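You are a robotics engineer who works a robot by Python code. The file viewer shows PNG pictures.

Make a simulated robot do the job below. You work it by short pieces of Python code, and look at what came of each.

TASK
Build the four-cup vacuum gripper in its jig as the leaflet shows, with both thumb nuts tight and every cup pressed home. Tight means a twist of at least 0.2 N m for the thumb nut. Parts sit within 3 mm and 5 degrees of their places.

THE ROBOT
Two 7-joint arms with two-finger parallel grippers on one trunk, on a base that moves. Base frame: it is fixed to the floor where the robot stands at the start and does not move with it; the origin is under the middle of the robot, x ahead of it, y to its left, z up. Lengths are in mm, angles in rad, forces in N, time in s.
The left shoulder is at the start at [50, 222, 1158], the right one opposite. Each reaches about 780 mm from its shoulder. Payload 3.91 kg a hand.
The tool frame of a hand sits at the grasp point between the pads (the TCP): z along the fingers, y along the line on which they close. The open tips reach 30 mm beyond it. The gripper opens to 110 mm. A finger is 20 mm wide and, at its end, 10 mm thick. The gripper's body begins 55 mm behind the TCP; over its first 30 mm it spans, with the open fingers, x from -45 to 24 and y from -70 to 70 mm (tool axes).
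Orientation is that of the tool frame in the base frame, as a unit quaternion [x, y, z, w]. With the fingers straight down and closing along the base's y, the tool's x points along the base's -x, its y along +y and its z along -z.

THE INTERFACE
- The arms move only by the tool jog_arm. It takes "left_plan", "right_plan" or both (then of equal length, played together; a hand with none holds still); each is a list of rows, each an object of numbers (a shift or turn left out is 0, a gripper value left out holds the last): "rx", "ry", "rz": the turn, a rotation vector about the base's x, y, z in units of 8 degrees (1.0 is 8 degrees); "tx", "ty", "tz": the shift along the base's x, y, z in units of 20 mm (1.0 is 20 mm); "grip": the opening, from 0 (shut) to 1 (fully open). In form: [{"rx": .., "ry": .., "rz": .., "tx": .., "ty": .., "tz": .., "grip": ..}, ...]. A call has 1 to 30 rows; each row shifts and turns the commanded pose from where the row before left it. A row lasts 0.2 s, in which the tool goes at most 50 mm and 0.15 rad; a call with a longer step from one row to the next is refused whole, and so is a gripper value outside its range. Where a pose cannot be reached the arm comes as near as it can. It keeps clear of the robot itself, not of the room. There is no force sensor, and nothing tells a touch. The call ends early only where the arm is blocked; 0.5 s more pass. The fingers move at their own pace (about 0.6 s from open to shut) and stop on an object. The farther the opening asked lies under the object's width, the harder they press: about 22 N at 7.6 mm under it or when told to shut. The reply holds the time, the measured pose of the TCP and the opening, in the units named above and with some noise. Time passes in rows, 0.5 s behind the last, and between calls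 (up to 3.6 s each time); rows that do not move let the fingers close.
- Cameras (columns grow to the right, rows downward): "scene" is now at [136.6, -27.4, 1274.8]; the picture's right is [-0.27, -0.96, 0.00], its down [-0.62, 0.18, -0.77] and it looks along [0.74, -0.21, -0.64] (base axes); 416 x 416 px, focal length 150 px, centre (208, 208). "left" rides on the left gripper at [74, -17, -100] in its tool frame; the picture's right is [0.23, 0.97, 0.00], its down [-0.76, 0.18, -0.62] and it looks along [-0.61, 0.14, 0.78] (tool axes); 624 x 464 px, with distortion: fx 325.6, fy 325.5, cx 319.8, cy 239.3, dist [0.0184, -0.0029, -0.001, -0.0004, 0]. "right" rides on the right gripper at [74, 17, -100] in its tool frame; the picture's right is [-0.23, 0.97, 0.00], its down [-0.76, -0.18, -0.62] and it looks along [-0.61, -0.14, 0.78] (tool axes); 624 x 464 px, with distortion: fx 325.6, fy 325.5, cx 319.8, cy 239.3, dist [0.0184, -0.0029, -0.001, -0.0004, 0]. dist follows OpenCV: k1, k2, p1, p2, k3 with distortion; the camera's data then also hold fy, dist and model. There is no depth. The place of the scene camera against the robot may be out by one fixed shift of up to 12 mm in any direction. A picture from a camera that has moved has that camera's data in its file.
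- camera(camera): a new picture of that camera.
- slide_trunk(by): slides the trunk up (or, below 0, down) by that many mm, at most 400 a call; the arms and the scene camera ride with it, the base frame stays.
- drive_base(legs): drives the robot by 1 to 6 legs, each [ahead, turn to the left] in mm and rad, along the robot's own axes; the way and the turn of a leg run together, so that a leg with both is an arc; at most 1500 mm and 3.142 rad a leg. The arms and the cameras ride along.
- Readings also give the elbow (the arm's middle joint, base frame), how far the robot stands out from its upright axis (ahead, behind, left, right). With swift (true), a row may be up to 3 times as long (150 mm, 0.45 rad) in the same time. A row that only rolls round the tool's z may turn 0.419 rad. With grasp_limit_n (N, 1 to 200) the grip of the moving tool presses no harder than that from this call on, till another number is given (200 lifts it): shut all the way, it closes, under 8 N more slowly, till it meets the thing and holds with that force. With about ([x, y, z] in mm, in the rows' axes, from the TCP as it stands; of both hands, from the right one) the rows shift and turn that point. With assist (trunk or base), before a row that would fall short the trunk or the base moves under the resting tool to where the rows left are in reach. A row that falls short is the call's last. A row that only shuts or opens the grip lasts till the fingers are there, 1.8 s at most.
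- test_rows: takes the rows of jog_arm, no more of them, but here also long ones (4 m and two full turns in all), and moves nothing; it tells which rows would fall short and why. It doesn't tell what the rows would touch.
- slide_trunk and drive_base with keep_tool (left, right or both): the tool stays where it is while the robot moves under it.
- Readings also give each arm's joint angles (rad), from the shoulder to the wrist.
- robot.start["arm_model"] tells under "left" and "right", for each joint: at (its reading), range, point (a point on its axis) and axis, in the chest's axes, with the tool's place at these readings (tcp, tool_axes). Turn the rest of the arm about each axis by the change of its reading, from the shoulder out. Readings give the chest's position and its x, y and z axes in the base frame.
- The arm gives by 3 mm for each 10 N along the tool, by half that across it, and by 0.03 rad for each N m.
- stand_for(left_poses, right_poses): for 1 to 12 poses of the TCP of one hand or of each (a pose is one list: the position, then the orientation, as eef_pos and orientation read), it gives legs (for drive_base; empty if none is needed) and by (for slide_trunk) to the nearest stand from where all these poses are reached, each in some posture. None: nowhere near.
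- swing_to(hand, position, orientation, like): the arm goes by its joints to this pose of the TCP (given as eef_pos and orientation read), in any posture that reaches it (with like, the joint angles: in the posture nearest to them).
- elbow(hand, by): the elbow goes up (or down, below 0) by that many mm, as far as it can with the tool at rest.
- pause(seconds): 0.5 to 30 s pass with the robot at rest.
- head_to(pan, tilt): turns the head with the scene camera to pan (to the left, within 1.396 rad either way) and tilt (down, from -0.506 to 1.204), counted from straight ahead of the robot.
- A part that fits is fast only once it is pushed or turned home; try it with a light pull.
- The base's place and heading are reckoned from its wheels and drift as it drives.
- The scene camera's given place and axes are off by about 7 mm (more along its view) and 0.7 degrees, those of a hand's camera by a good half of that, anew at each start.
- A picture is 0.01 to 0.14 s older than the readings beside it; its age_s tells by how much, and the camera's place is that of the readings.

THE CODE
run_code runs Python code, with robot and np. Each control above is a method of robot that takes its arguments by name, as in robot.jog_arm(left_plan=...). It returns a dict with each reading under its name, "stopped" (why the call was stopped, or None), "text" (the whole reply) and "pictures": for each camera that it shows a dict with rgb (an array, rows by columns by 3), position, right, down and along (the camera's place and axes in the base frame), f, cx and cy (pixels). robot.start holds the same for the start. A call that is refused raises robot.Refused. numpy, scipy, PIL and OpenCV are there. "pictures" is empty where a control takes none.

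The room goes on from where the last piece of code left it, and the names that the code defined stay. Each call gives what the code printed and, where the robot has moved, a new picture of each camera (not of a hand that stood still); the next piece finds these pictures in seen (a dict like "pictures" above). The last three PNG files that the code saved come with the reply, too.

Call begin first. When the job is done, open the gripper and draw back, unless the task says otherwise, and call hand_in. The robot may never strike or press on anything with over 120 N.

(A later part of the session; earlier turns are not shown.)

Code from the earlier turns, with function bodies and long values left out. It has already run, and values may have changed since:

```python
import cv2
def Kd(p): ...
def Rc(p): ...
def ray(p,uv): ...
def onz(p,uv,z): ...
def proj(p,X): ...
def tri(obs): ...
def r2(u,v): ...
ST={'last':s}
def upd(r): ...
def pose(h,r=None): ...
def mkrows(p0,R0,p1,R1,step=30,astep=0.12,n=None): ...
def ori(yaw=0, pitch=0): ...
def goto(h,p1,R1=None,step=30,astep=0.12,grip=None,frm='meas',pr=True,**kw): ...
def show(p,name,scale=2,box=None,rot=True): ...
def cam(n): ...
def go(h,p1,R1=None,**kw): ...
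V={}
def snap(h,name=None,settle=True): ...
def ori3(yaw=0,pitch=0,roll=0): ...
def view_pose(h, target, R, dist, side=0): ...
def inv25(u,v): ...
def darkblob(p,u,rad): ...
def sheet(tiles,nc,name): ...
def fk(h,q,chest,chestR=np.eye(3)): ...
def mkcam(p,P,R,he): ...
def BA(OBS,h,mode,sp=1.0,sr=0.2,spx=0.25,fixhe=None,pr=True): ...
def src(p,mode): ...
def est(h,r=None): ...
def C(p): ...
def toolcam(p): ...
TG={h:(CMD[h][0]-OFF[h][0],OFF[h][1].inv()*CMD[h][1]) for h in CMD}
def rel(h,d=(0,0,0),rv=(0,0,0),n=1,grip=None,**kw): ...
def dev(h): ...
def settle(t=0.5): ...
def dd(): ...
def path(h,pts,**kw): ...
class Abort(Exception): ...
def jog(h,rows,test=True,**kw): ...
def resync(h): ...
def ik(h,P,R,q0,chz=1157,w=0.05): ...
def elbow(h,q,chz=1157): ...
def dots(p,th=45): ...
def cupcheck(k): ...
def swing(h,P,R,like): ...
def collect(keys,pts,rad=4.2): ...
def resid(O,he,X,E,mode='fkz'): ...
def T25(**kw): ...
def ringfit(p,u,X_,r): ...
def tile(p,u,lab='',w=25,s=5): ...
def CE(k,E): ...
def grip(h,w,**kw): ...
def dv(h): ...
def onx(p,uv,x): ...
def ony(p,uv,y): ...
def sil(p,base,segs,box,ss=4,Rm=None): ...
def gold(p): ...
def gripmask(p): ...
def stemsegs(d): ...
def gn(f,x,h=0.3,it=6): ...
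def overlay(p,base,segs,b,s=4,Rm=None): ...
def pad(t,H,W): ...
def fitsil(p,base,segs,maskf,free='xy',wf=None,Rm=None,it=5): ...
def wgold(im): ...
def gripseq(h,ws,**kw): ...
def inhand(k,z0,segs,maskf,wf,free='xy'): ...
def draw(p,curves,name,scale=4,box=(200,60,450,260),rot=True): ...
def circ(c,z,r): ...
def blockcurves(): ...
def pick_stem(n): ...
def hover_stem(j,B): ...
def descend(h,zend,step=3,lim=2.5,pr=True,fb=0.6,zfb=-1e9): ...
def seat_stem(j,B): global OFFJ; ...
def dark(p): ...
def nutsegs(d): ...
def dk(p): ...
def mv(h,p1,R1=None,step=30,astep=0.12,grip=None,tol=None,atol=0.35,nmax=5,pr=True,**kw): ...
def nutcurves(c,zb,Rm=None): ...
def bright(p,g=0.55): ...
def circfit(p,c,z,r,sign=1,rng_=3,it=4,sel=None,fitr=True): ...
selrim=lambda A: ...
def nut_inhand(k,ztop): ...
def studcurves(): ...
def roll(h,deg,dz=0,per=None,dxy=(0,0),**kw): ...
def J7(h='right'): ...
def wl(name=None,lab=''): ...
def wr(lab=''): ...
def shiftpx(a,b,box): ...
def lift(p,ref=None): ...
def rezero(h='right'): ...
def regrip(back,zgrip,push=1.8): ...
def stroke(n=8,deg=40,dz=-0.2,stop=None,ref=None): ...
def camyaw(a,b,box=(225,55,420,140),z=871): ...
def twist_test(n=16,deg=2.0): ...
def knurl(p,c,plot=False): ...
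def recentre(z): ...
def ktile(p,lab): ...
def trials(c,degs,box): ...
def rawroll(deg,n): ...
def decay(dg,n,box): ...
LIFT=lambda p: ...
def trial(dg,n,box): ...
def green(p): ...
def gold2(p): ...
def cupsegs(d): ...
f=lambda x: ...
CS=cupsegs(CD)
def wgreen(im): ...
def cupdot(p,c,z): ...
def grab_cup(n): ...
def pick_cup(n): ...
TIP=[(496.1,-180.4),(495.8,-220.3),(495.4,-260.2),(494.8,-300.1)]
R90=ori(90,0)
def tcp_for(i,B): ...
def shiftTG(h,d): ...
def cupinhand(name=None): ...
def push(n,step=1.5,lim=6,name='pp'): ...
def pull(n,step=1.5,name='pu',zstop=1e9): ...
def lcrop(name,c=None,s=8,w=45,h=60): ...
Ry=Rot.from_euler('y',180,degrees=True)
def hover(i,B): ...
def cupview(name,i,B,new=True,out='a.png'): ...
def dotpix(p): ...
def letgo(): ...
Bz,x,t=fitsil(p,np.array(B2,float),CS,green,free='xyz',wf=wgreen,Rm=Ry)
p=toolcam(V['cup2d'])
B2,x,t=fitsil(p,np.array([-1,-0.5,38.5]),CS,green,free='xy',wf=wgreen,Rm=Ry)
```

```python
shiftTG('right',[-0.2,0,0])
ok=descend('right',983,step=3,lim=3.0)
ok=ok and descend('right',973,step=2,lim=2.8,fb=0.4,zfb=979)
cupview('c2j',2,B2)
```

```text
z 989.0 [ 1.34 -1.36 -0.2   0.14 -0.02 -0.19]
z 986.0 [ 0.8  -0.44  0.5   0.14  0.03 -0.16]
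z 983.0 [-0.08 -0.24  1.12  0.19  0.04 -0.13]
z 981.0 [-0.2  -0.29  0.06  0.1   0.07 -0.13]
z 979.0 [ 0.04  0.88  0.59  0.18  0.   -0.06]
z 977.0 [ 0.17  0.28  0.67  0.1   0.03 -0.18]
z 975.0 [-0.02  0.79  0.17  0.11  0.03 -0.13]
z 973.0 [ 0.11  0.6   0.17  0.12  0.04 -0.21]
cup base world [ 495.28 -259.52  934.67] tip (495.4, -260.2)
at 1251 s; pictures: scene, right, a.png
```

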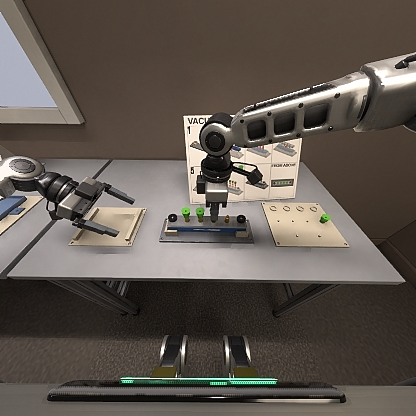

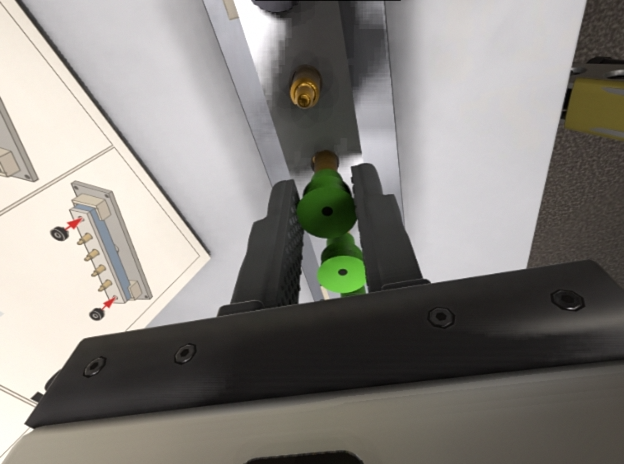

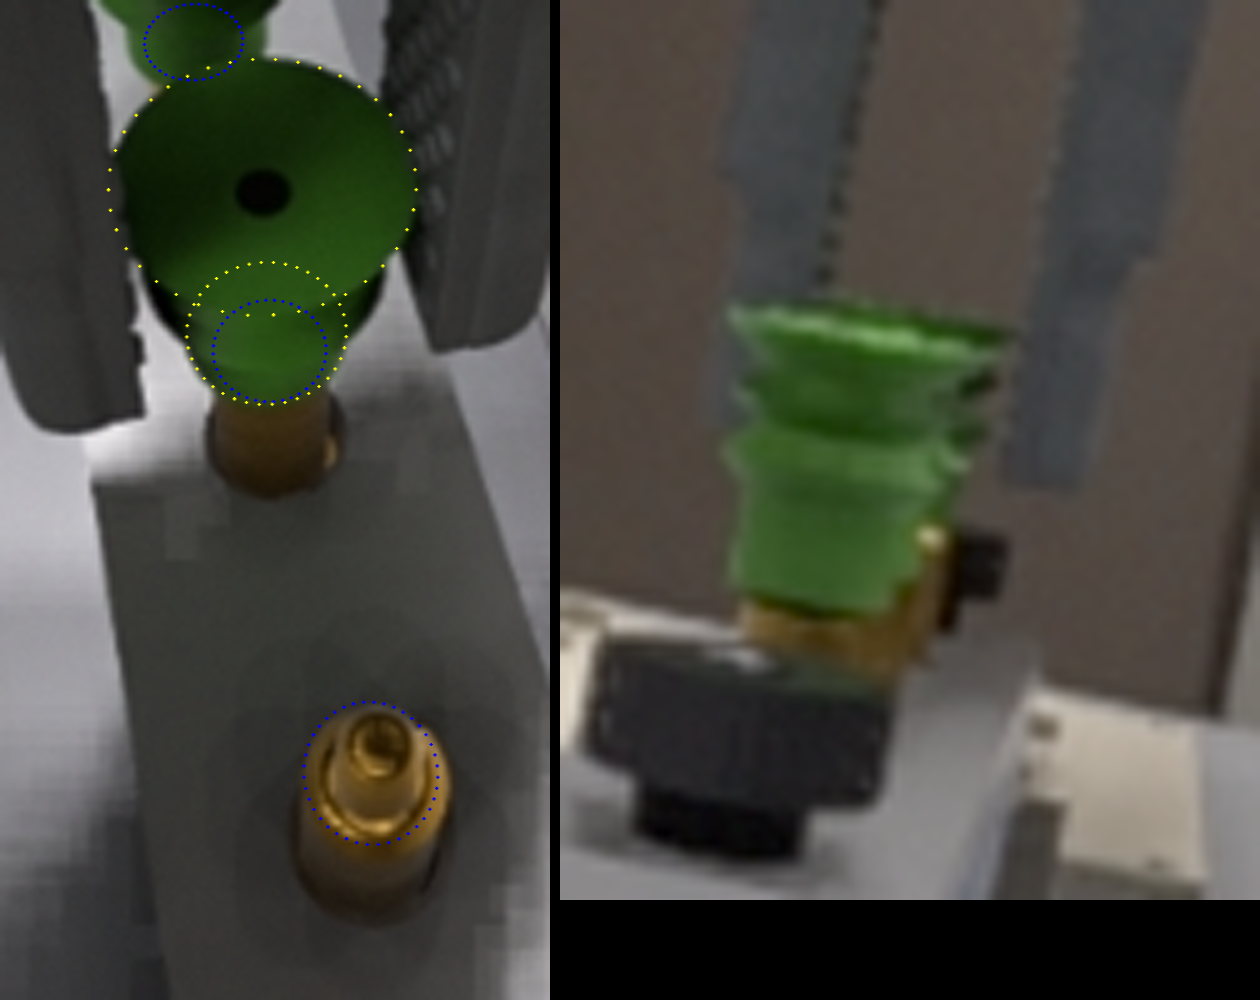

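```python
push(12,lim=7.8,name='p2')
def ftrack(names,i):
    # true vertical travel of the right finger in the left camera (relative to first picture)
    pl=C(V[names[0]]); X=np.array([TIP[i][0]-19,TIP[i][1],952.]); u=np.ravel(proj(pl,X)); dz=np.ravel(proj(pl,X+[0,0,1]))-u
    x0,y0=int(u[0]),int(u[1]); out=[]
    g=lambda n: cv2.GaussianBlur(V[n]['rgb'].astype(np.float32),(0,0),0.7)
    f=lambda n: (lambda a:(a[...,2]-a[...,0])/(a.sum(2)+20))(g(n))
    T=f(names[0])[y0-16:y0+22,x0-12:x0+5]
    for n in names:
        I=f(n); best=None
        for sy in np.arange(-14,14,0.1):
            for sx in np.arange(-4,4.1,0.5):
                W=cv2.getRectSubPix(I,(17,38),(x0-12+8+sx,y0-16+18.5+sy)); e=((W-T)**2).sum()
                if best is None or e<best[0]: best=(e,sx,sy)
        out.append(best[2]/dz[1])
    return np.round(out,2)
print('cup0',ftrack(['c0jl']+['pp%dl'%k for k in range(5)]+['pq%dl'%k for k in range(4)],0))
print('cup1',ftrack(['c1jl']+[n for n in ['p1%dl'%k for k in range(12)] if n in V],1))
print('cup2',ftrack(['c2jl']+[n for n in ['p2%dl'%k for k in range(12)] if n in V],2))
```

```text
tg z 971.5 est z 972.2 [ 0.01  0.64  0.67  0.17  0.09 -0.21] dot [326.95 211.04] grip 24.7
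tg z 970.0 est z 970.6 [-0.52  0.17  0.55  0.04 -0.24 -0.16] dot [327. 211.] grip 24.7
tg z 968.5 est z 970.9 [ 0.18  0.79  2.38  0.01 -0.36 -0.13] dot [327. 211.] grip 24.7
tg z 967.0 est z 970.9 [ 0.3   0.62  3.92  0.14 -0.36 -0.19] dot [327.05 210.96] grip 24.7
tg z 965.5 est z 970.2 [ 0.28  0.54  4.7   0.12 -0.35 -0.15] dot [326.92 210.91] grip 24.7
tg z 964.0 est z 969.8 [ 0.25  1.11  5.76  0.22 -0.38 -0.12] dot [326.97 210.87] grip 24.7
tg z 962.5 est z 970.2 [ 1.04  1.34  7.72  0.28 -0.27 -0.19] dot [327.05 210.85] grip 24.7
tg z 961.0 est z 970.0 [ 1.49  1.11  9.    0.42 -0.29 -0.16] dot [326.97 210.95] grip 24.7
cup0 [-0.   -0.69 -3.06 -3.26 -3.26 -3.56 -3.16 -3.36 -3.76 -3.85]
cup1 [-0.   -0.78 -2.56 -2.67 -2.67 -2.56 -2.45 -2.56 -3.11 -2.89]
cup2 [-0.   -0.74 -2.22 -2.72 -2.96 -2.84 -2.35 -3.21 -3.21]
at 1259 s; pictures: scene
```

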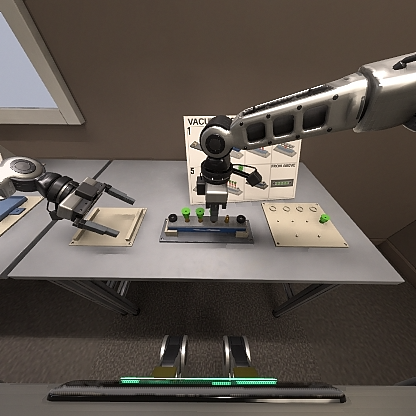

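```python
def track(names,X,box,feat='gray',rng=8,vert=True):
    pl=C(V[names[0]]); u=np.ravel(proj(pl,np.array(X,float))); dz=np.ravel(proj(pl,np.array(X,float)+[0,0,1]))-u
    x0,y0=int(u[0]),int(u[1]); out=[]
    def f(n):
        a=cv2.GaussianBlur(V[n]['rgb'].astype(np.float32),(0,0),0.7)
        return a.mean(2) if feat=='gray' else (a[...,2]-a[...,0])/(a.sum(2)+20)
    w,h=box; nz=lambda W:(W-W.mean())/(W.std()+1e-9)
    T=nz(cv2.getRectSubPix(f(names[0]),(w,h),(x0,y0)))
    for n in names:
        I=f(n); best=None
        for sy in np.arange(-rng,rng,0.1):
            for sx in np.arange(-3,3.1,0.25):
                e=((nz(cv2.getRectSubPix(I,(w,h),(x0+sx,y0+sy)))-T)**2).sum()
                if best is None or e<best[0]: best=(e,sx,sy)
        out.append(best[2]/dz[1])
    return np.round(out,2)
n1=['c1jl']+[n for n in ['p1%dl'%k for k in range(12)] if n in V]
print('jig base in cup1 series',track(n1,[496,-100,868],(90,24)))
d=dv('right'); rel('right',(0,0,d[2]-2.5),n=3); settle(); print(dv('right'),est('right')[0])
snap('left','q2sl',settle=False); snap('right','q2s',settle=False); names=['q2sl']
for k in range(8):
    rel('right',(0,0,1.2),n=1); settle(); snap('right','q2%d'%k,settle=False); snap('left','q2%dl'%k,settle=False); names.append('q2%dl'%k)
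    zf=ftrack(['q2sl',names[-1]],2)[1]; zb=track(['q2sl',names[-1]],[496,-122,910],(50,26))[1]
    print(k,'tg %.1f est %.1f'%(TG['right'][0][2],est('right')[0][2]),'finger',zf,'block left end',zb,'dot',dotpix(V['q2%d'%k]))
    if zf>1.4: break
cr=lambda n: cv2.resize(bright(V[n],0.8)['rgb'][0:310,230:430],None,fx=3.5,fy=3.5,interpolation=cv2.INTER_CUBIC)[::-1,::-1]
sheet([cr('q2s'),cr('q2%d'%k)],2,'a.png'); sheet([lcrop('q2sl'),lcrop(names[-1])],2,'b.png')
```

```text
jig base in cup1 series [-0.   -0.   -0.   -0.   -0.08 -0.08 -0.15 -0.15 -0.15 -0.15]
[-0.19  0.87  1.22  0.33 -0.3  -0.1 ] [ 494.84 -260.13  968.72]
0 tg 968.7 est 969.2 finger 0.49 block left end 0.25 dot [327.   211.08]
1 tg 969.9 est 969.2 finger 0.37 block left end 0.33 dot [327.   211.11]
2 tg 971.1 est 969.4 finger 0.86 block left end 0.33 dot [326.88 211.06]
3 tg 972.3 est 969.3 finger 1.36 block left end 0.33 dot [327.06 211.1 ]
4 tg 973.5 est 973.6 finger 4.57 block left end -0.08 dot [326.95 211.04]
at 1264 s; pictures: scene, right, a.png, b.png
```

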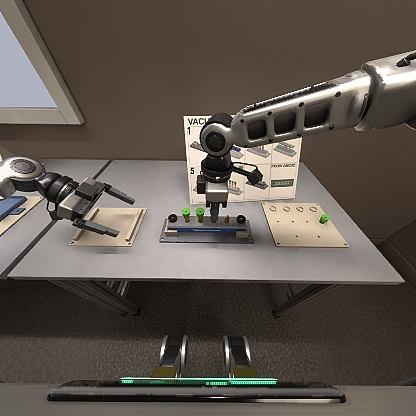

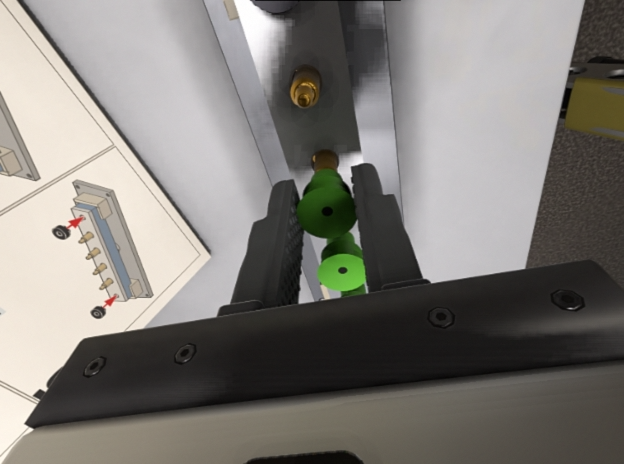

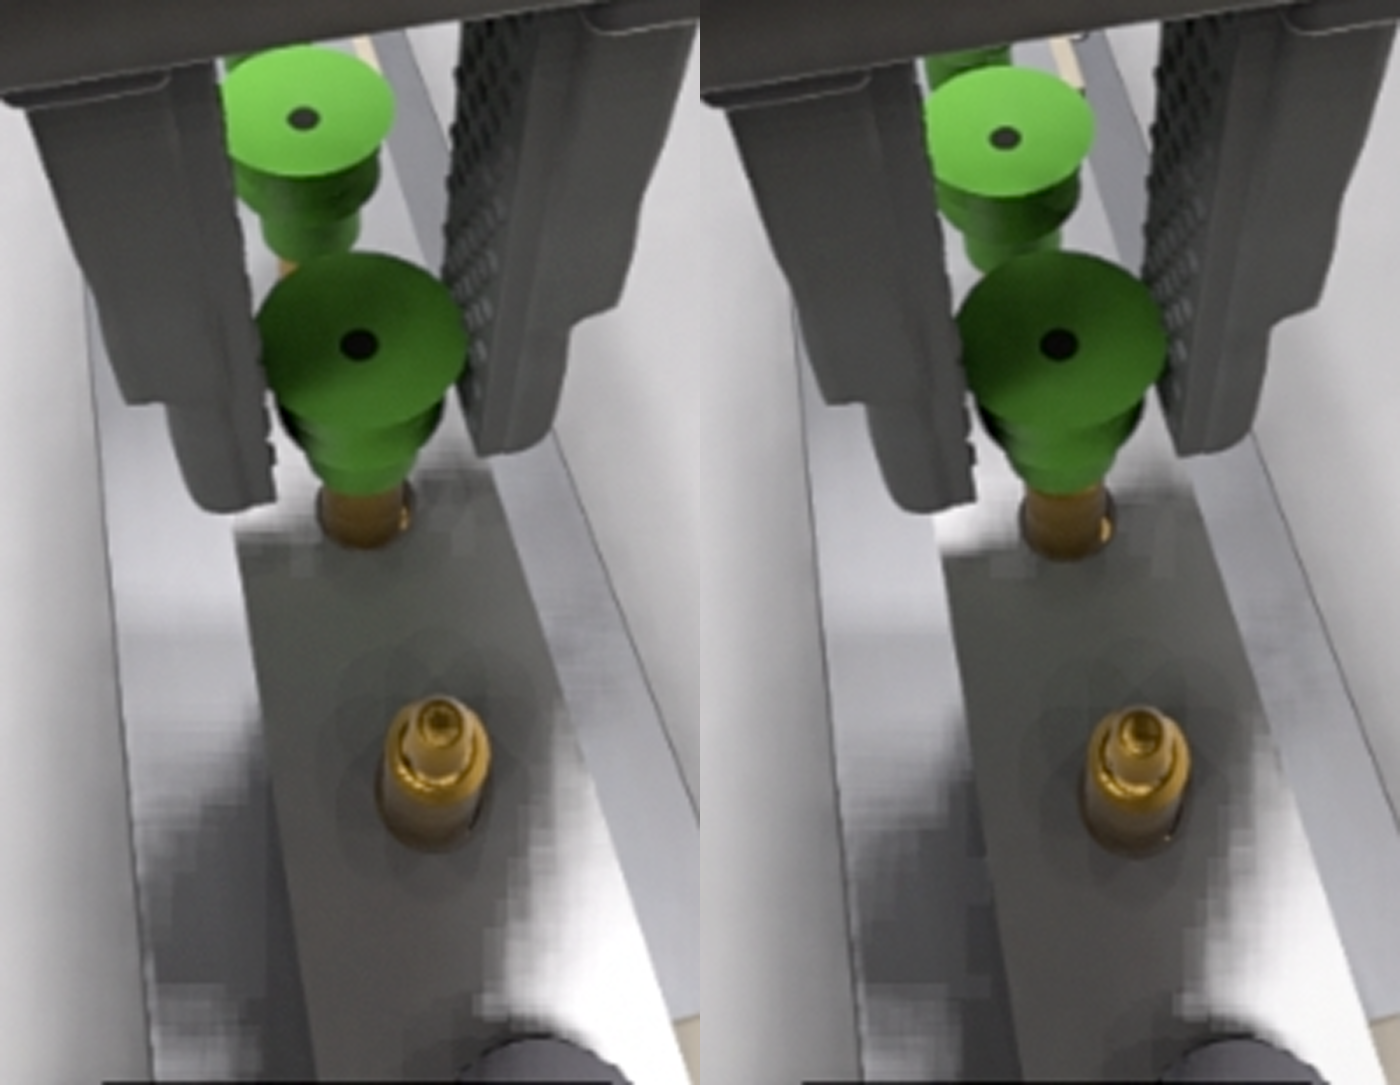

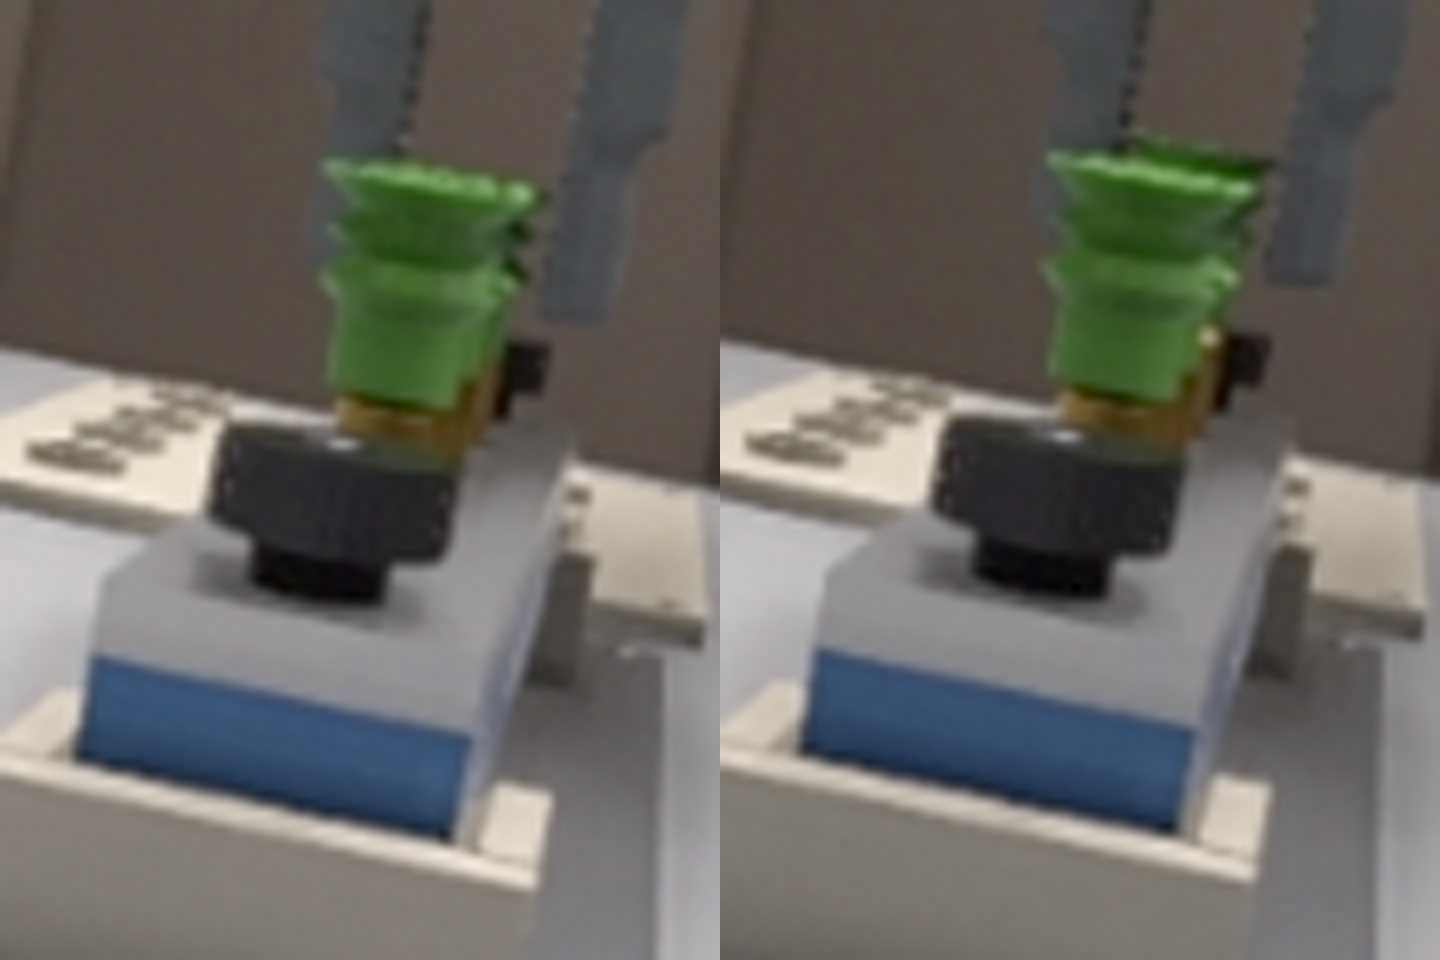

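```python
push(12,lim=7.6,name='p2r')
nm=['q2sl','q24l']+[n for n in ['p2r%dl'%k for k in range(12)] if n in V]
print('finger',ftrack(nm,2))
```

```text
tg z 972.0 est z 971.6 [-0.11  0.81 -0.4   0.08  0.05 -0.15] dot [326.95 211.04] grip 24.7
tg z 970.5 est z 970.2 [ 0.    0.94 -0.26  0.15  0.04 -0.22] dot [326.95 211.04] grip 24.7
tg z 969.0 est z 969.6 [-0.03  0.86  0.61  0.13  0.05 -0.18] dot [327.   211.08] grip 24.7
tg z 967.5 est z 969.6 [ 0.24  1.19  2.11  0.23 -0.03 -0.17] dot [327.   211.08] grip 24.7
tg z 966.0 est z 968.9 [ 0.18  0.67  2.92  0.35 -0.   -0.19] dot [326.95 211.04] grip 24.7
tg z 964.5 est z 968.9 [ 0.56  1.02  4.39  0.18 -0.12 -0.09] dot [327.   211.08] grip 24.7
tg z 963.0 est z 968.9 [ 0.82  1.39  5.94  0.36 -0.17 -0.13] dot [326.95 211.15] grip 24.7
tg z 961.5 est z 968.7 [ 1.13  1.64  7.18  0.36 -0.15 -0.18] dot [326.95 211.04] grip 24.7
tg z 960.0 est z 968.4 [ 0.95  1.77  8.41  0.44 -0.37 -0.1 ] dot [326.97 211.09] grip 24.7
finger [-0.    4.57  2.59  0.99  0.25  0.25 -0.25 -0.    0.25 -0.37 -0.99]
at 1272 s; pictures: scene, right
```

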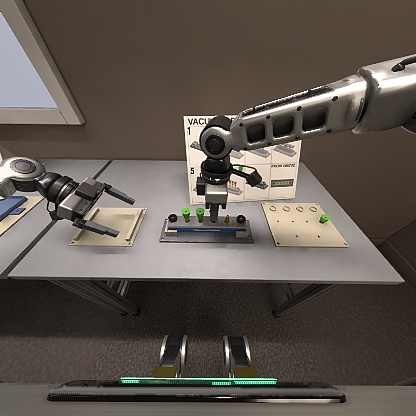

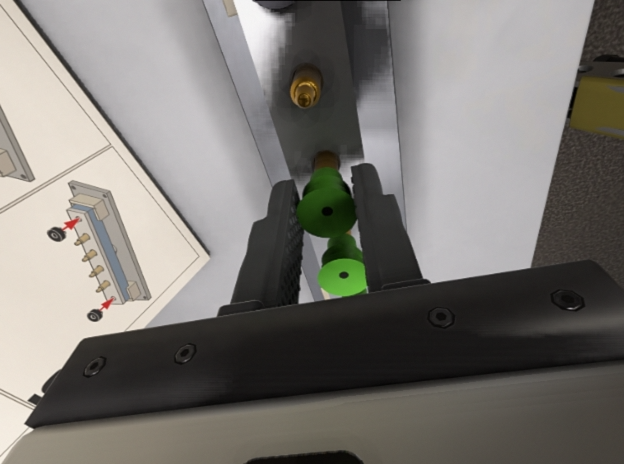

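```python
rel('right',(0,0,967.5-TG['right'][0][2]),n=3); settle(); snap('left','r2sl',settle=False); print(dv('right'),est('right')[0], ftrack(['q2sl','r2sl'],2))
for k in range(3):
    rel('right',(0,0,1.2),n=1); settle(); snap('right','r2%d'%k,settle=False); snap('left','r2%dl'%k,settle=False)
    zf=ftrack(['q2sl','r2%dl'%k],2)[1]
    print(k,'tg %.1f est %.1f'%(TG['right'][0][2],est('right')[0][2]),'finger',zf)
def ndot(p):
    pc=toolcam(p); ds=[d for th in (45,25) for d in dots(p,th) if abs(d[0]-343)<8 and abs(d[1]-273)<14]
    g=p['rgb'][258:290,330:356].astype(float)[...,1]; m=np.clip((np.median(g)-g)/ (np.median(g)-g.min()),0,1); 
    from scipy import ndimage as ndi
    lab,n=ndi.label(m>0.5)
    for k in range(1,n+1):
        yy,xx=np.nonzero(lab==k)
        if 20<len(yy)<100 and xx.min()>0 and yy.min()>0 and xx.max()<25 and yy.max()<31: return np.array([xx.mean()+330,yy.mean()+258])
for n in ['c2j','p20','p21','p22','p23','q2s','q20','q21','q22','q23','q24','p2r0','p2r1','p2r2','p2r3','p2r8','r20','r21','r22']: print(n,ndot(V[n]))
```

```text
[-0.1   1.01  1.6   0.29 -0.22 -0.17] [ 494.92 -259.99  969.1 ] [-0.   -0.12]
0 tg 968.7 est 969.5 finger 0.25
1 tg 969.9 est 969.4 finger 0.12
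2 tg 971.1 est 970.3 finger 1.23
c2j [342.3 271.5]
p20 [342.31 273.27]
p21 [342.87 276.04]
p22 [342.7 275.5]
p23 [342.7 275.5]
q2s [342.7 275.5]
q20 [342.6  276.37]
q21 [342.7  276.39]
q22 [342.76 275.56]
q23 [342.84 275.59]
q24 [342.12 269.9 ]
p2r0 [342.76 271.56]
p2r1 [342.83 274.74]
p2r2 [343.   275.26]
p2r3 [343.24 275.56]
p2r8 [343.3 274.5]
r20 [342.4 274.9]
r21 [342.17 275.26]
r22 [342.  273.5]
at 1277 s; pictures: scene
```

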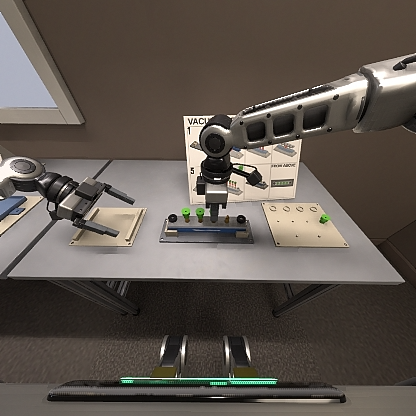

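```python
def holeedge(p):
    a=p['rgb'].astype(np.float32)
    # brownness profile along the stem under the held cup
    s=(a[...,0]-a[...,2])/(a.sum(2)+10)
    col=s[140:172,321:330].mean(1); top=np.median(col[18:24]); bg=np.median(col[:5]); th=(top+bg)/2
    for j in range(len(col)-1):
        if col[j]<th<=col[j+1]: return 140+j+(th-col[j])/(col[j+1]-col[j])
def holeedge2(p):
    a=p['rgb'].astype(np.float32).mean(2)
    col=a[142:170,322:329].mean(1); g=np.diff(col); j=np.argmin(g[:20]); w=np.clip(-g[j-2:j+3],0,None); return 142+0.5+(w*np.arange(j-2,j+3)).sum()/w.sum()
for grp in (['c0j']+['pp%d'%k for k in range(5)]+['pq%d'%k for k in range(4)]+['pu%d'%k for k in range(6)]+['pd%d'%k for k in range(6)],
            ['c1j']+['p1%d'%k for k in range(9)],
            ['c2j']+['p2%d'%k for k in range(8)]+['q2s']+['q2%d'%k for k in range(5)]+['p2r%d'%k for k in range(9)]+['r20','r21','r22']):
    print(' | '.join('%s %.2f %.2f'%(n,holeedge(V[n]) or -1,holeedge2(V[n])) for n in grp)); print()
cr2=lambda n: cv2.resize(bright(V[n],0.6)['rgb'][140:190,305:345],None,fx=7,fy=7,interpolation=cv2.INTER_CUBIC)[::-1,::-1]
sheet([cr2(n) for n in ['c2j','p20','p21','p22','p27','q2s','q22','q23','q24','p2r0','p2r1','p2r2','p2r3','p2r8','r20','r21','r22','r22']],6,'a.png')
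```

```text
c0j 151.54 150.92 | pp0 151.68 151.03 | pp1 152.80 152.02 | pp2 154.37 147.70 | pp3 154.44 154.09 | pp4 154.32 153.31 | pq0 153.72 152.63 | pq1 152.21 151.42 | pq2 152.13 151.39 | pq3 151.67 151.04 | pu0 152.14 151.30 | pu1 153.07 152.18 | pu2 153.20 152.37 | pu3 153.22 152.31 | pu4 153.10 152.21 | pu5 152.65 151.88 | pd0 152.74 151.88 | pd1 152.64 151.87 | pd2 152.59 151.82 | pd3 152.55 151.79 | pd4 152.39 151.66 | pd5 151.78 151.07

c1j 152.38 151.71 | p10 152.98 152.30 | p11 155.22 154.49 | p12 154.79 154.25 | p13 154.66 154.23 | p14 154.76 154.22 | p15 153.59 152.87 | p16 153.69 152.97 | p17 152.80 152.10 | p18 152.83 152.11

c2j 150.43 149.67 | p20 151.51 150.94 | p21 153.19 152.39 | p22 153.03 152.40 | p23 153.00 152.40 | p24 152.80 152.24 | p25 152.60 152.09 | p26 151.57 151.03 | p27 151.58 150.99 | q2s 152.79 152.31 | q20 153.11 152.42 | q21 153.33 152.70 | q22 153.27 152.54 | q23 153.23 152.43 | q24 149.71 149.09 | p2r0 149.75 149.05 | p2r1 152.09 151.33 | p2r2 152.63 152.18 | p2r3 152.78 152.20 | p2r4 153.18 152.25 | p2r5 152.54 151.95 | p2r6 152.80 152.24 | p2r7 151.30 150.65 | p2r8 150.76 150.01 | r20 151.93 151.20 | r21 152.61 152.02 | r22 151.54 151.02
at 1277 s; pictures: a.png
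```

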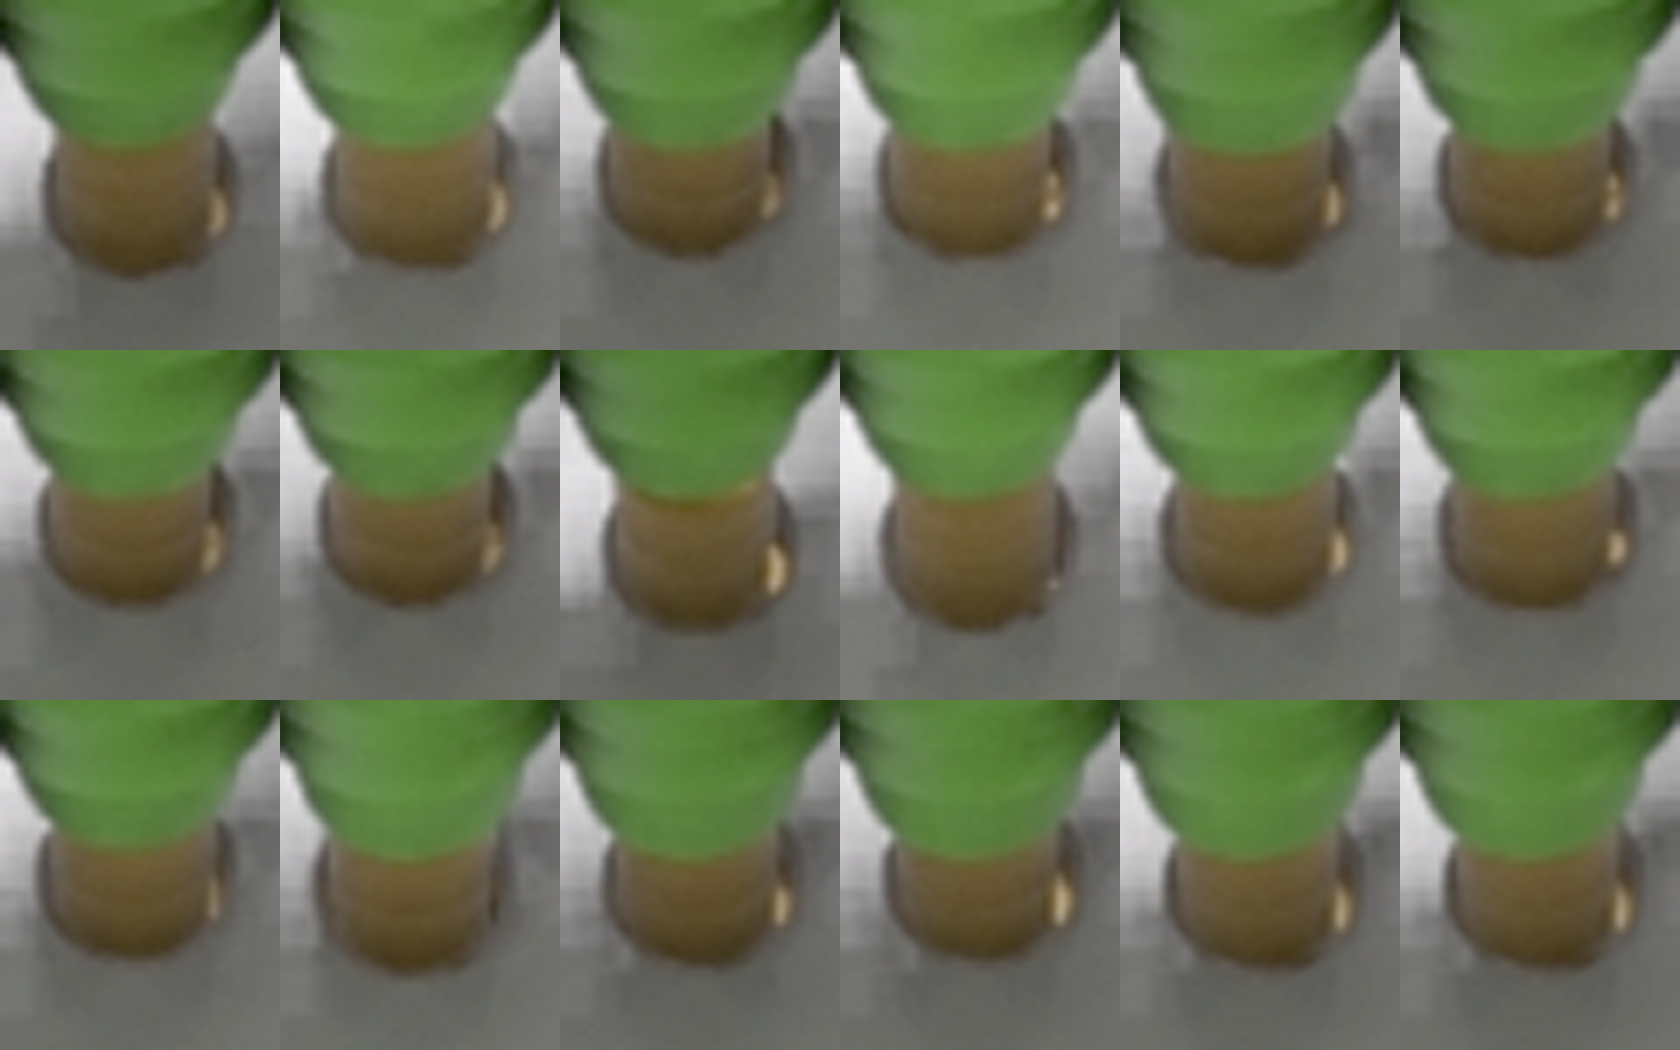

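```python
nmq=['q2sl']+['q2%dl'%k for k in range(5)]+['r2sl','r20l','r21l','r22l']
XRN=[484,-341.7,924]
print(nmq); print('right nut',track(nmq,XRN,(11,12),rng=4))
print('left end',track(nmq,[496,-122,910],(50,26),rng=4))
print('finger',ftrack(nmq,2))
for k in range(3,5):
    rel('right',(0,0,0.8),n=1); settle(); snap('right','r2%d'%k,settle=False); snap('left','r2%dl'%k,settle=False)
    zf=ftrack(['q2sl','r2%dl'%k],2)[1]
    print(k,'tg %.1f est %.1f'%(TG['right'][0][2],est('right')[0][2]),'finger',zf,'right nut',track(['q2sl','r2%dl'%k],XRN,(11,12),rng=4)[1],'left end',track(['q2sl','r2%dl'%k],[496,-122,910],(50,26),rng=4)[1],'ndot',ndot(V['r2%d'%k]),holeedge(V['r2%d'%k]))
rc=lambda n: cv2.resize(bright(V[n],0.6)['rgb'][196:256,278:318],None,fx=10,fy=10,interpolation=cv2.INTER_CUBIC)[::-1,::-1]
sheet([rc(n) for n in ['q2sl','q22l','q23l','q24l','r21l','r22l','r23l','r24l']],4,'a.png')
```

```text
['q2sl', 'q20l', 'q21l', 'q22l', 'q23l', 'q24l', 'r2sl', 'r20l', 'r21l', 'r22l']
right nut [0.   0.3  0.45 0.3  0.45 0.   0.   0.15 0.45 0.45]
left end [ 0.    0.25  0.33  0.33  0.33 -0.08 -0.08  0.08  0.16  0.25]
finger [-0.    0.49  0.37  0.86  1.36  4.57 -0.12  0.25  0.12  1.23]
3 tg 971.9 est 971.7 finger 2.22 right nut 0.45 left end 0.25 ndot [342.7 273.5] 152.40613
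4 tg 972.7 est 972.8 finger 3.58 right nut 0.3 left end 0.25 ndot [342.43 271.83] 151.38312
at 1279 s; pictures: scene, a.png
```

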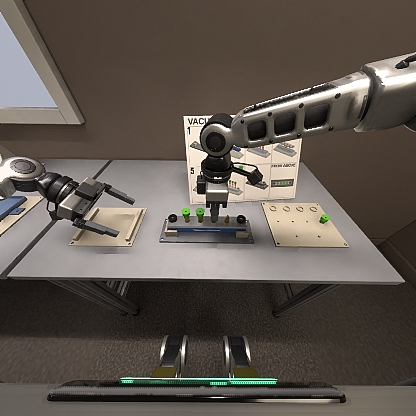

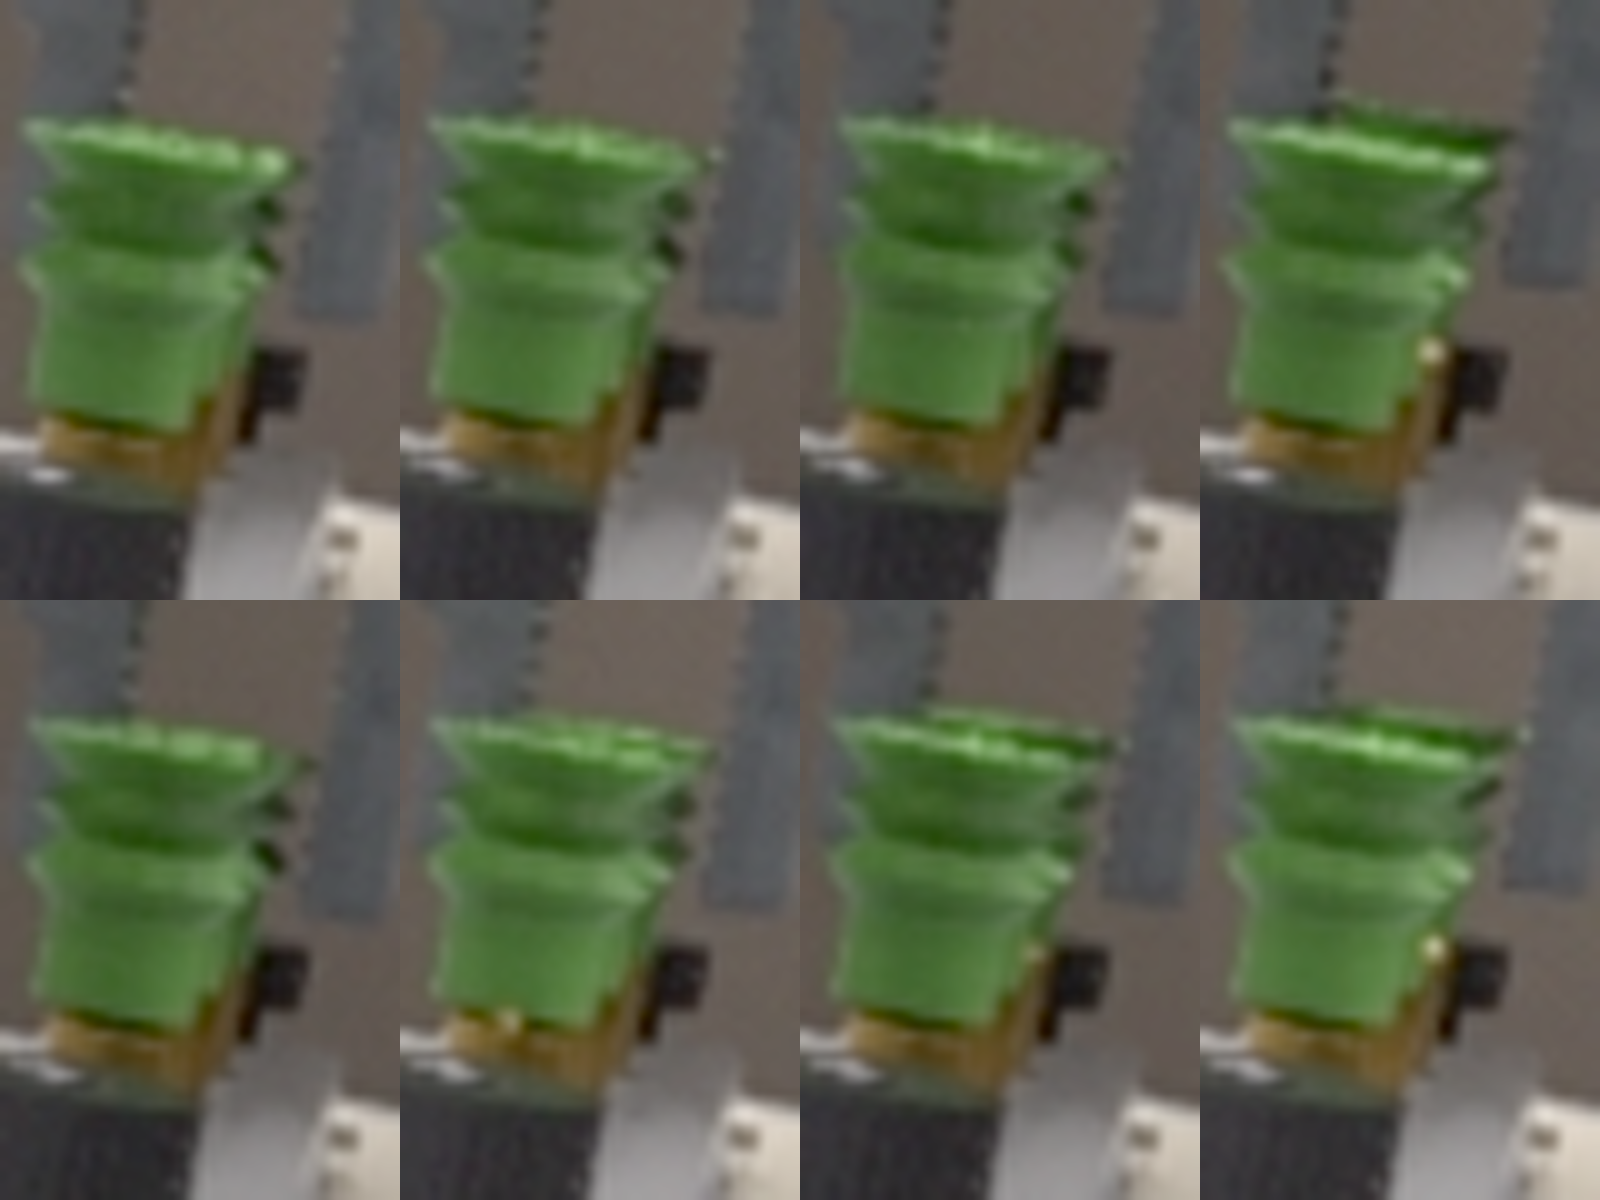

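```python
gripseq('right',[26,30,34,36])
snap('right','s20',settle=False); snap('left','s20l',settle=False)
settle(1.5); snap('right','s21',settle=False); snap('left','s21l',settle=False)
sheet([rc(n) for n in ['q2sl','r24l','s20l','s21l']],4,'a.png')
sheet([cr('r24'),cr('s21')],2,'b.png')
print([k for k in V if not k[0] in 'pqr'][:200])
```

```text
right grip 35.8 dv [-0.28  0.    0.14  0.18  0.   -0.17]
['t1', 't2', 't3', 'c0', 'c1', 'c2', 'c3', 'c4', 'c5', 'c6', 'c7', 'c8', 'c9', 'c10', 'c11', 'c12', 'j1', 'j2', 'j3', 'k1', 'd0', 'd1', 'd2', 'd3', 'd4', 'd5', 'd6', 'd7', 'd8', 'd9', 'd10', 'd11', 'd12', 'j0', 'j4', 'j5', 'j6', 'j7', 'e0', 'e1', 'e2', 'e3', 'e4', 'e6', 'e7', 'e8', 'e9', 'e10', 'b0', 'b1', 'b2', 'b3', 'b4', 'g0', 'g1', 'g2', 'b5', 'b6', 'b7', 'b8', 'b9', 'k0', 'k2', 'k3', 'k4', 'sA0', 'sA1', 'sA2', 'sA3', 'sA4', 'sA5', 'sB0', 'sB1', 'sB2', 'hov', 'sC0', 'sC1', 'sC2', 'sD0', 'sD1', 'sD2', 'm0', 'm1', 'm2', 'm3', 'm4', 'm5', 'n0', 'm6', 'm7', 'n1', 'm8', 'n2', 'n3', 'n4', 'u1', 'u2', 'u3', 'u4', 'w0', 'u5_90', 'u5_180', 'u5_240', 'v1', 'v2', 'v3', 'v5_0', 'v5_90', 'v5_180', 'v5_240', 'x0', 'x1', 'x2', 'x3', 'cup0a', 'cup0b', 'cup0c', 'cup0d', 'c0h', 'c0hl', 'c0i', 'c0il', 'c0j', 'c0jl', 'c0k', 'c0kl', 'c0l', 'c0ll', 'cup1a', 'cup1b', 'cup1c', 'cup1d', 'c1h', 'c1hl', 'c1j', 'c1jl', 'c1k', 'c1kl', 'top1', 'top1l', 'cup2a', 'cup2b', 'cup2c', 'cup2d', 'c2h', 'c2hl', 'c2j', 'c2jl', 's20', 's20l', 's21', 's21l']
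at 1282 s; pictures: scene, right, a.png, b.png
```

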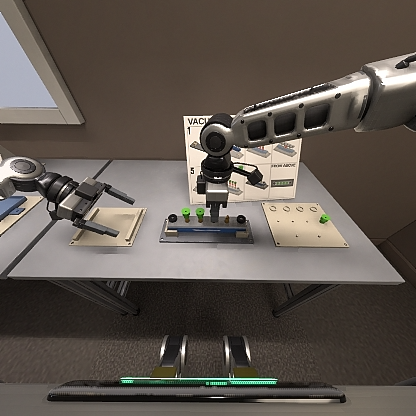

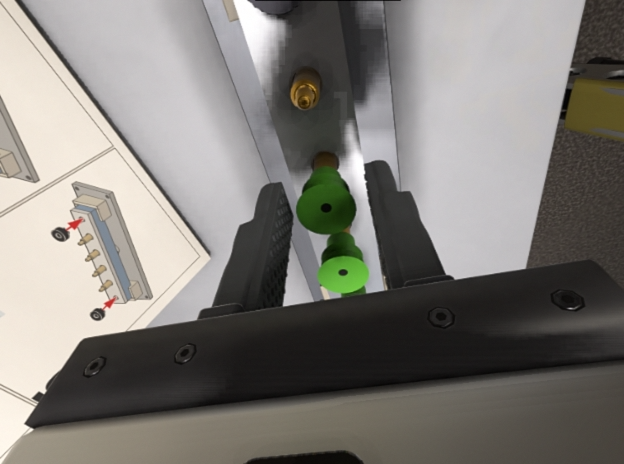

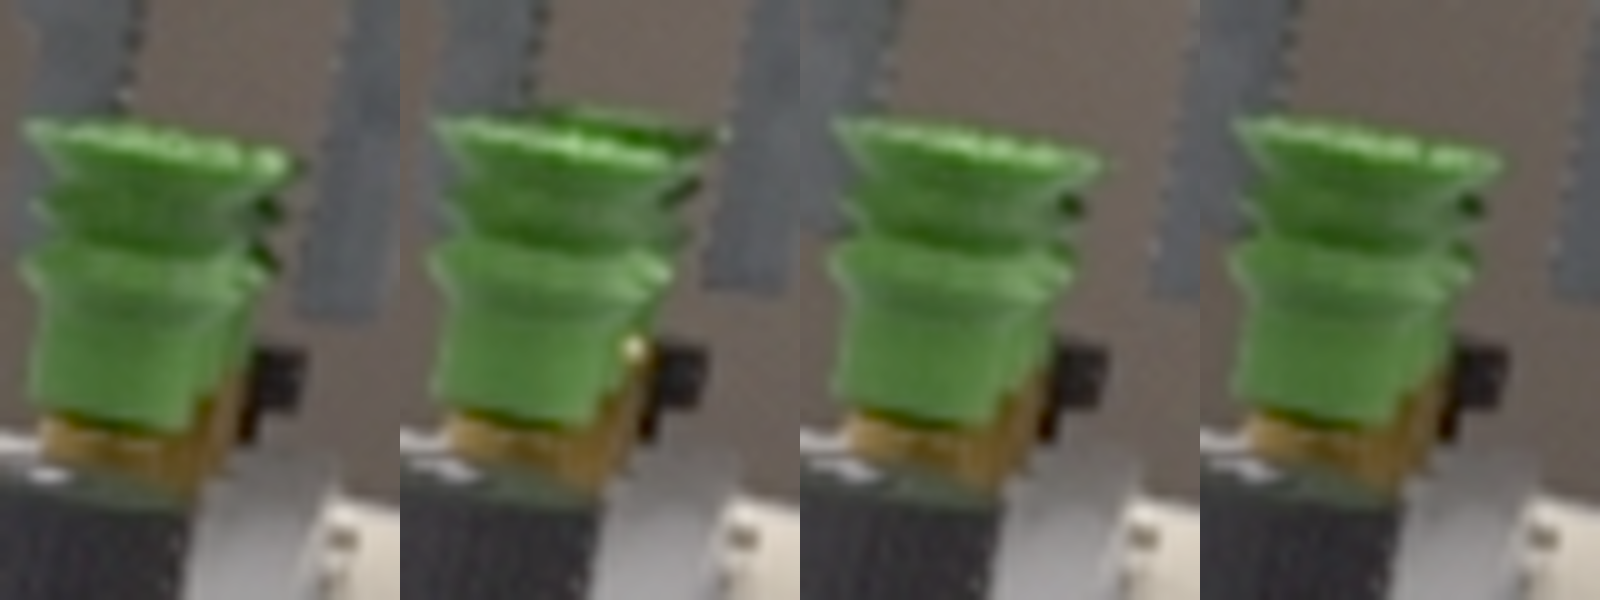

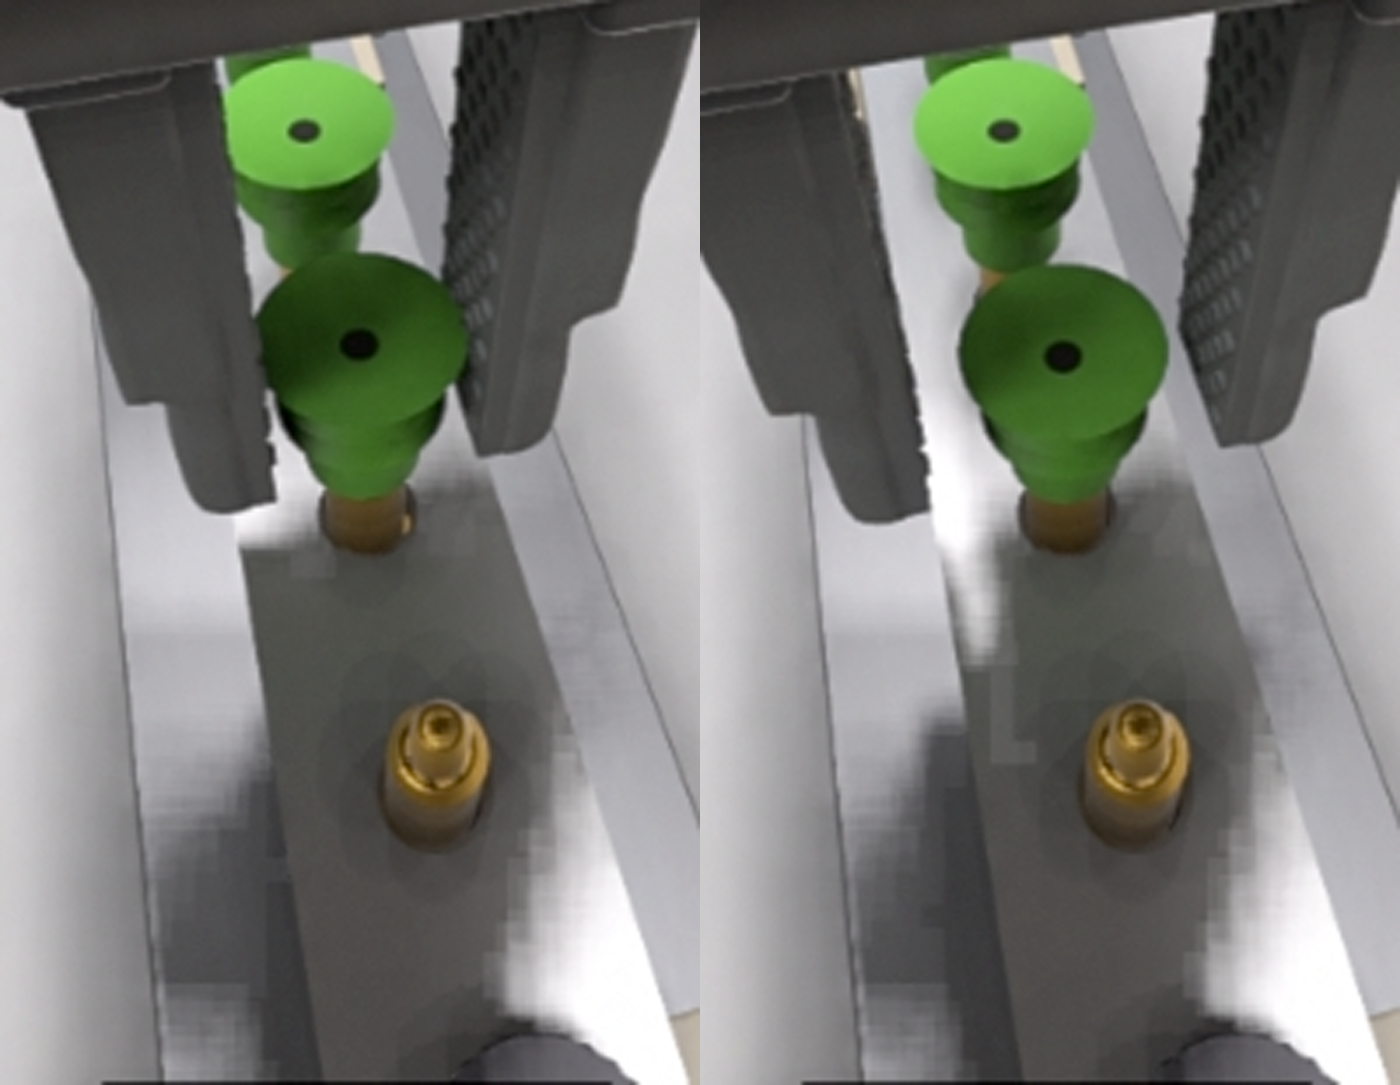

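```python
def dotpix(p,c=(326,208),w=14,h=20):
    from scipy import ndimage as ndi
    g=p['rgb'][c[1]-h:c[1]+h,c[0]-w:c[0]+w].astype(float); g=g[...,1]-0.5*(g[...,0]+g[...,2])
    m=g<0.35*np.median(g); lab,n=ndi.label(m); best=None
    for k in range(1,n+1):
        yy,xx=np.nonzero(lab==k)
        if 30<len(yy)<160 and xx.min()>0 and xx.max()<2*w-1 and yy.min()>0 and yy.max()<2*h-1:
            M=ndi.binary_dilation(lab==k,iterations=2); ring=ndi.binary_dilation(M,iterations=1)&~M
            wt=np.clip(1-g/np.median(g[ring]),0,1)*M; Y,X=np.mgrid[:2*h,:2*w]
            best=np.array([(wt*X).sum()/wt.sum()+c[0]-w,(wt*Y).sum()/wt.sum()+c[1]-h])
    return best
def lightpull(tag,lim=2,lift=4):
    p0=snap('right',tag+'0',settle=False)
    gripseq('right',[0],grasp_limit_n=lim); settle(1.0)
    p1=snap('right',tag+'1',settle=False); snap('left',tag+'1l',settle=False); print('open',dotpix(p0),'gripped',dotpix(p1),ST['last']['right_grip_width'],est('right')[0])
    for k in range(2):
        rel('right',(0,0,lift/2),n=2); settle(); p2=snap('right',tag+str(2+k),settle=False); snap('left',tag+str(2+k)+'l',settle=False)
        print(' lifted',dotpix(p2),ST['last']['right_grip_width'],est('right')[0])
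    rel('right',(0,0,-lift),n=4); settle(); p3=snap('right',tag+'4',settle=False); print(' back',dotpix(p3),ST['last']['right_grip_width'],est('right')[0])
    gripseq('right',[30,34,36],grasp_limit_n=200); p4=snap('right',tag+'5',settle=False); print(' open',dotpix(p4))
lightpull('ta')
sheet([rc(n) for n in ['s21l','ta1l','ta2l','ta3l']],4,'a.png')
```

```text
right grip 25.2 dv [-0.28  0.    0.14  0.18  0.   -0.17]
open [325.88 207.64] gripped [327.09 207.63] 25.2 [ 494.74 -261.    972.84]
 lifted [327.08 207.62] 25.2 [ 494.19 -260.71  974.4 ]
 lifted [327.05 207.64] 25.2 [ 494.55 -260.37  976.66]
 back [327.11 207.62] 25.2 [ 494.43 -260.84  972.68]
right grip 35.8 dv [-0.59  0.16 -0.02  0.16  0.06 -0.11]
 open [325.93 207.  ]
at 1291 s; pictures: scene, a.png
```

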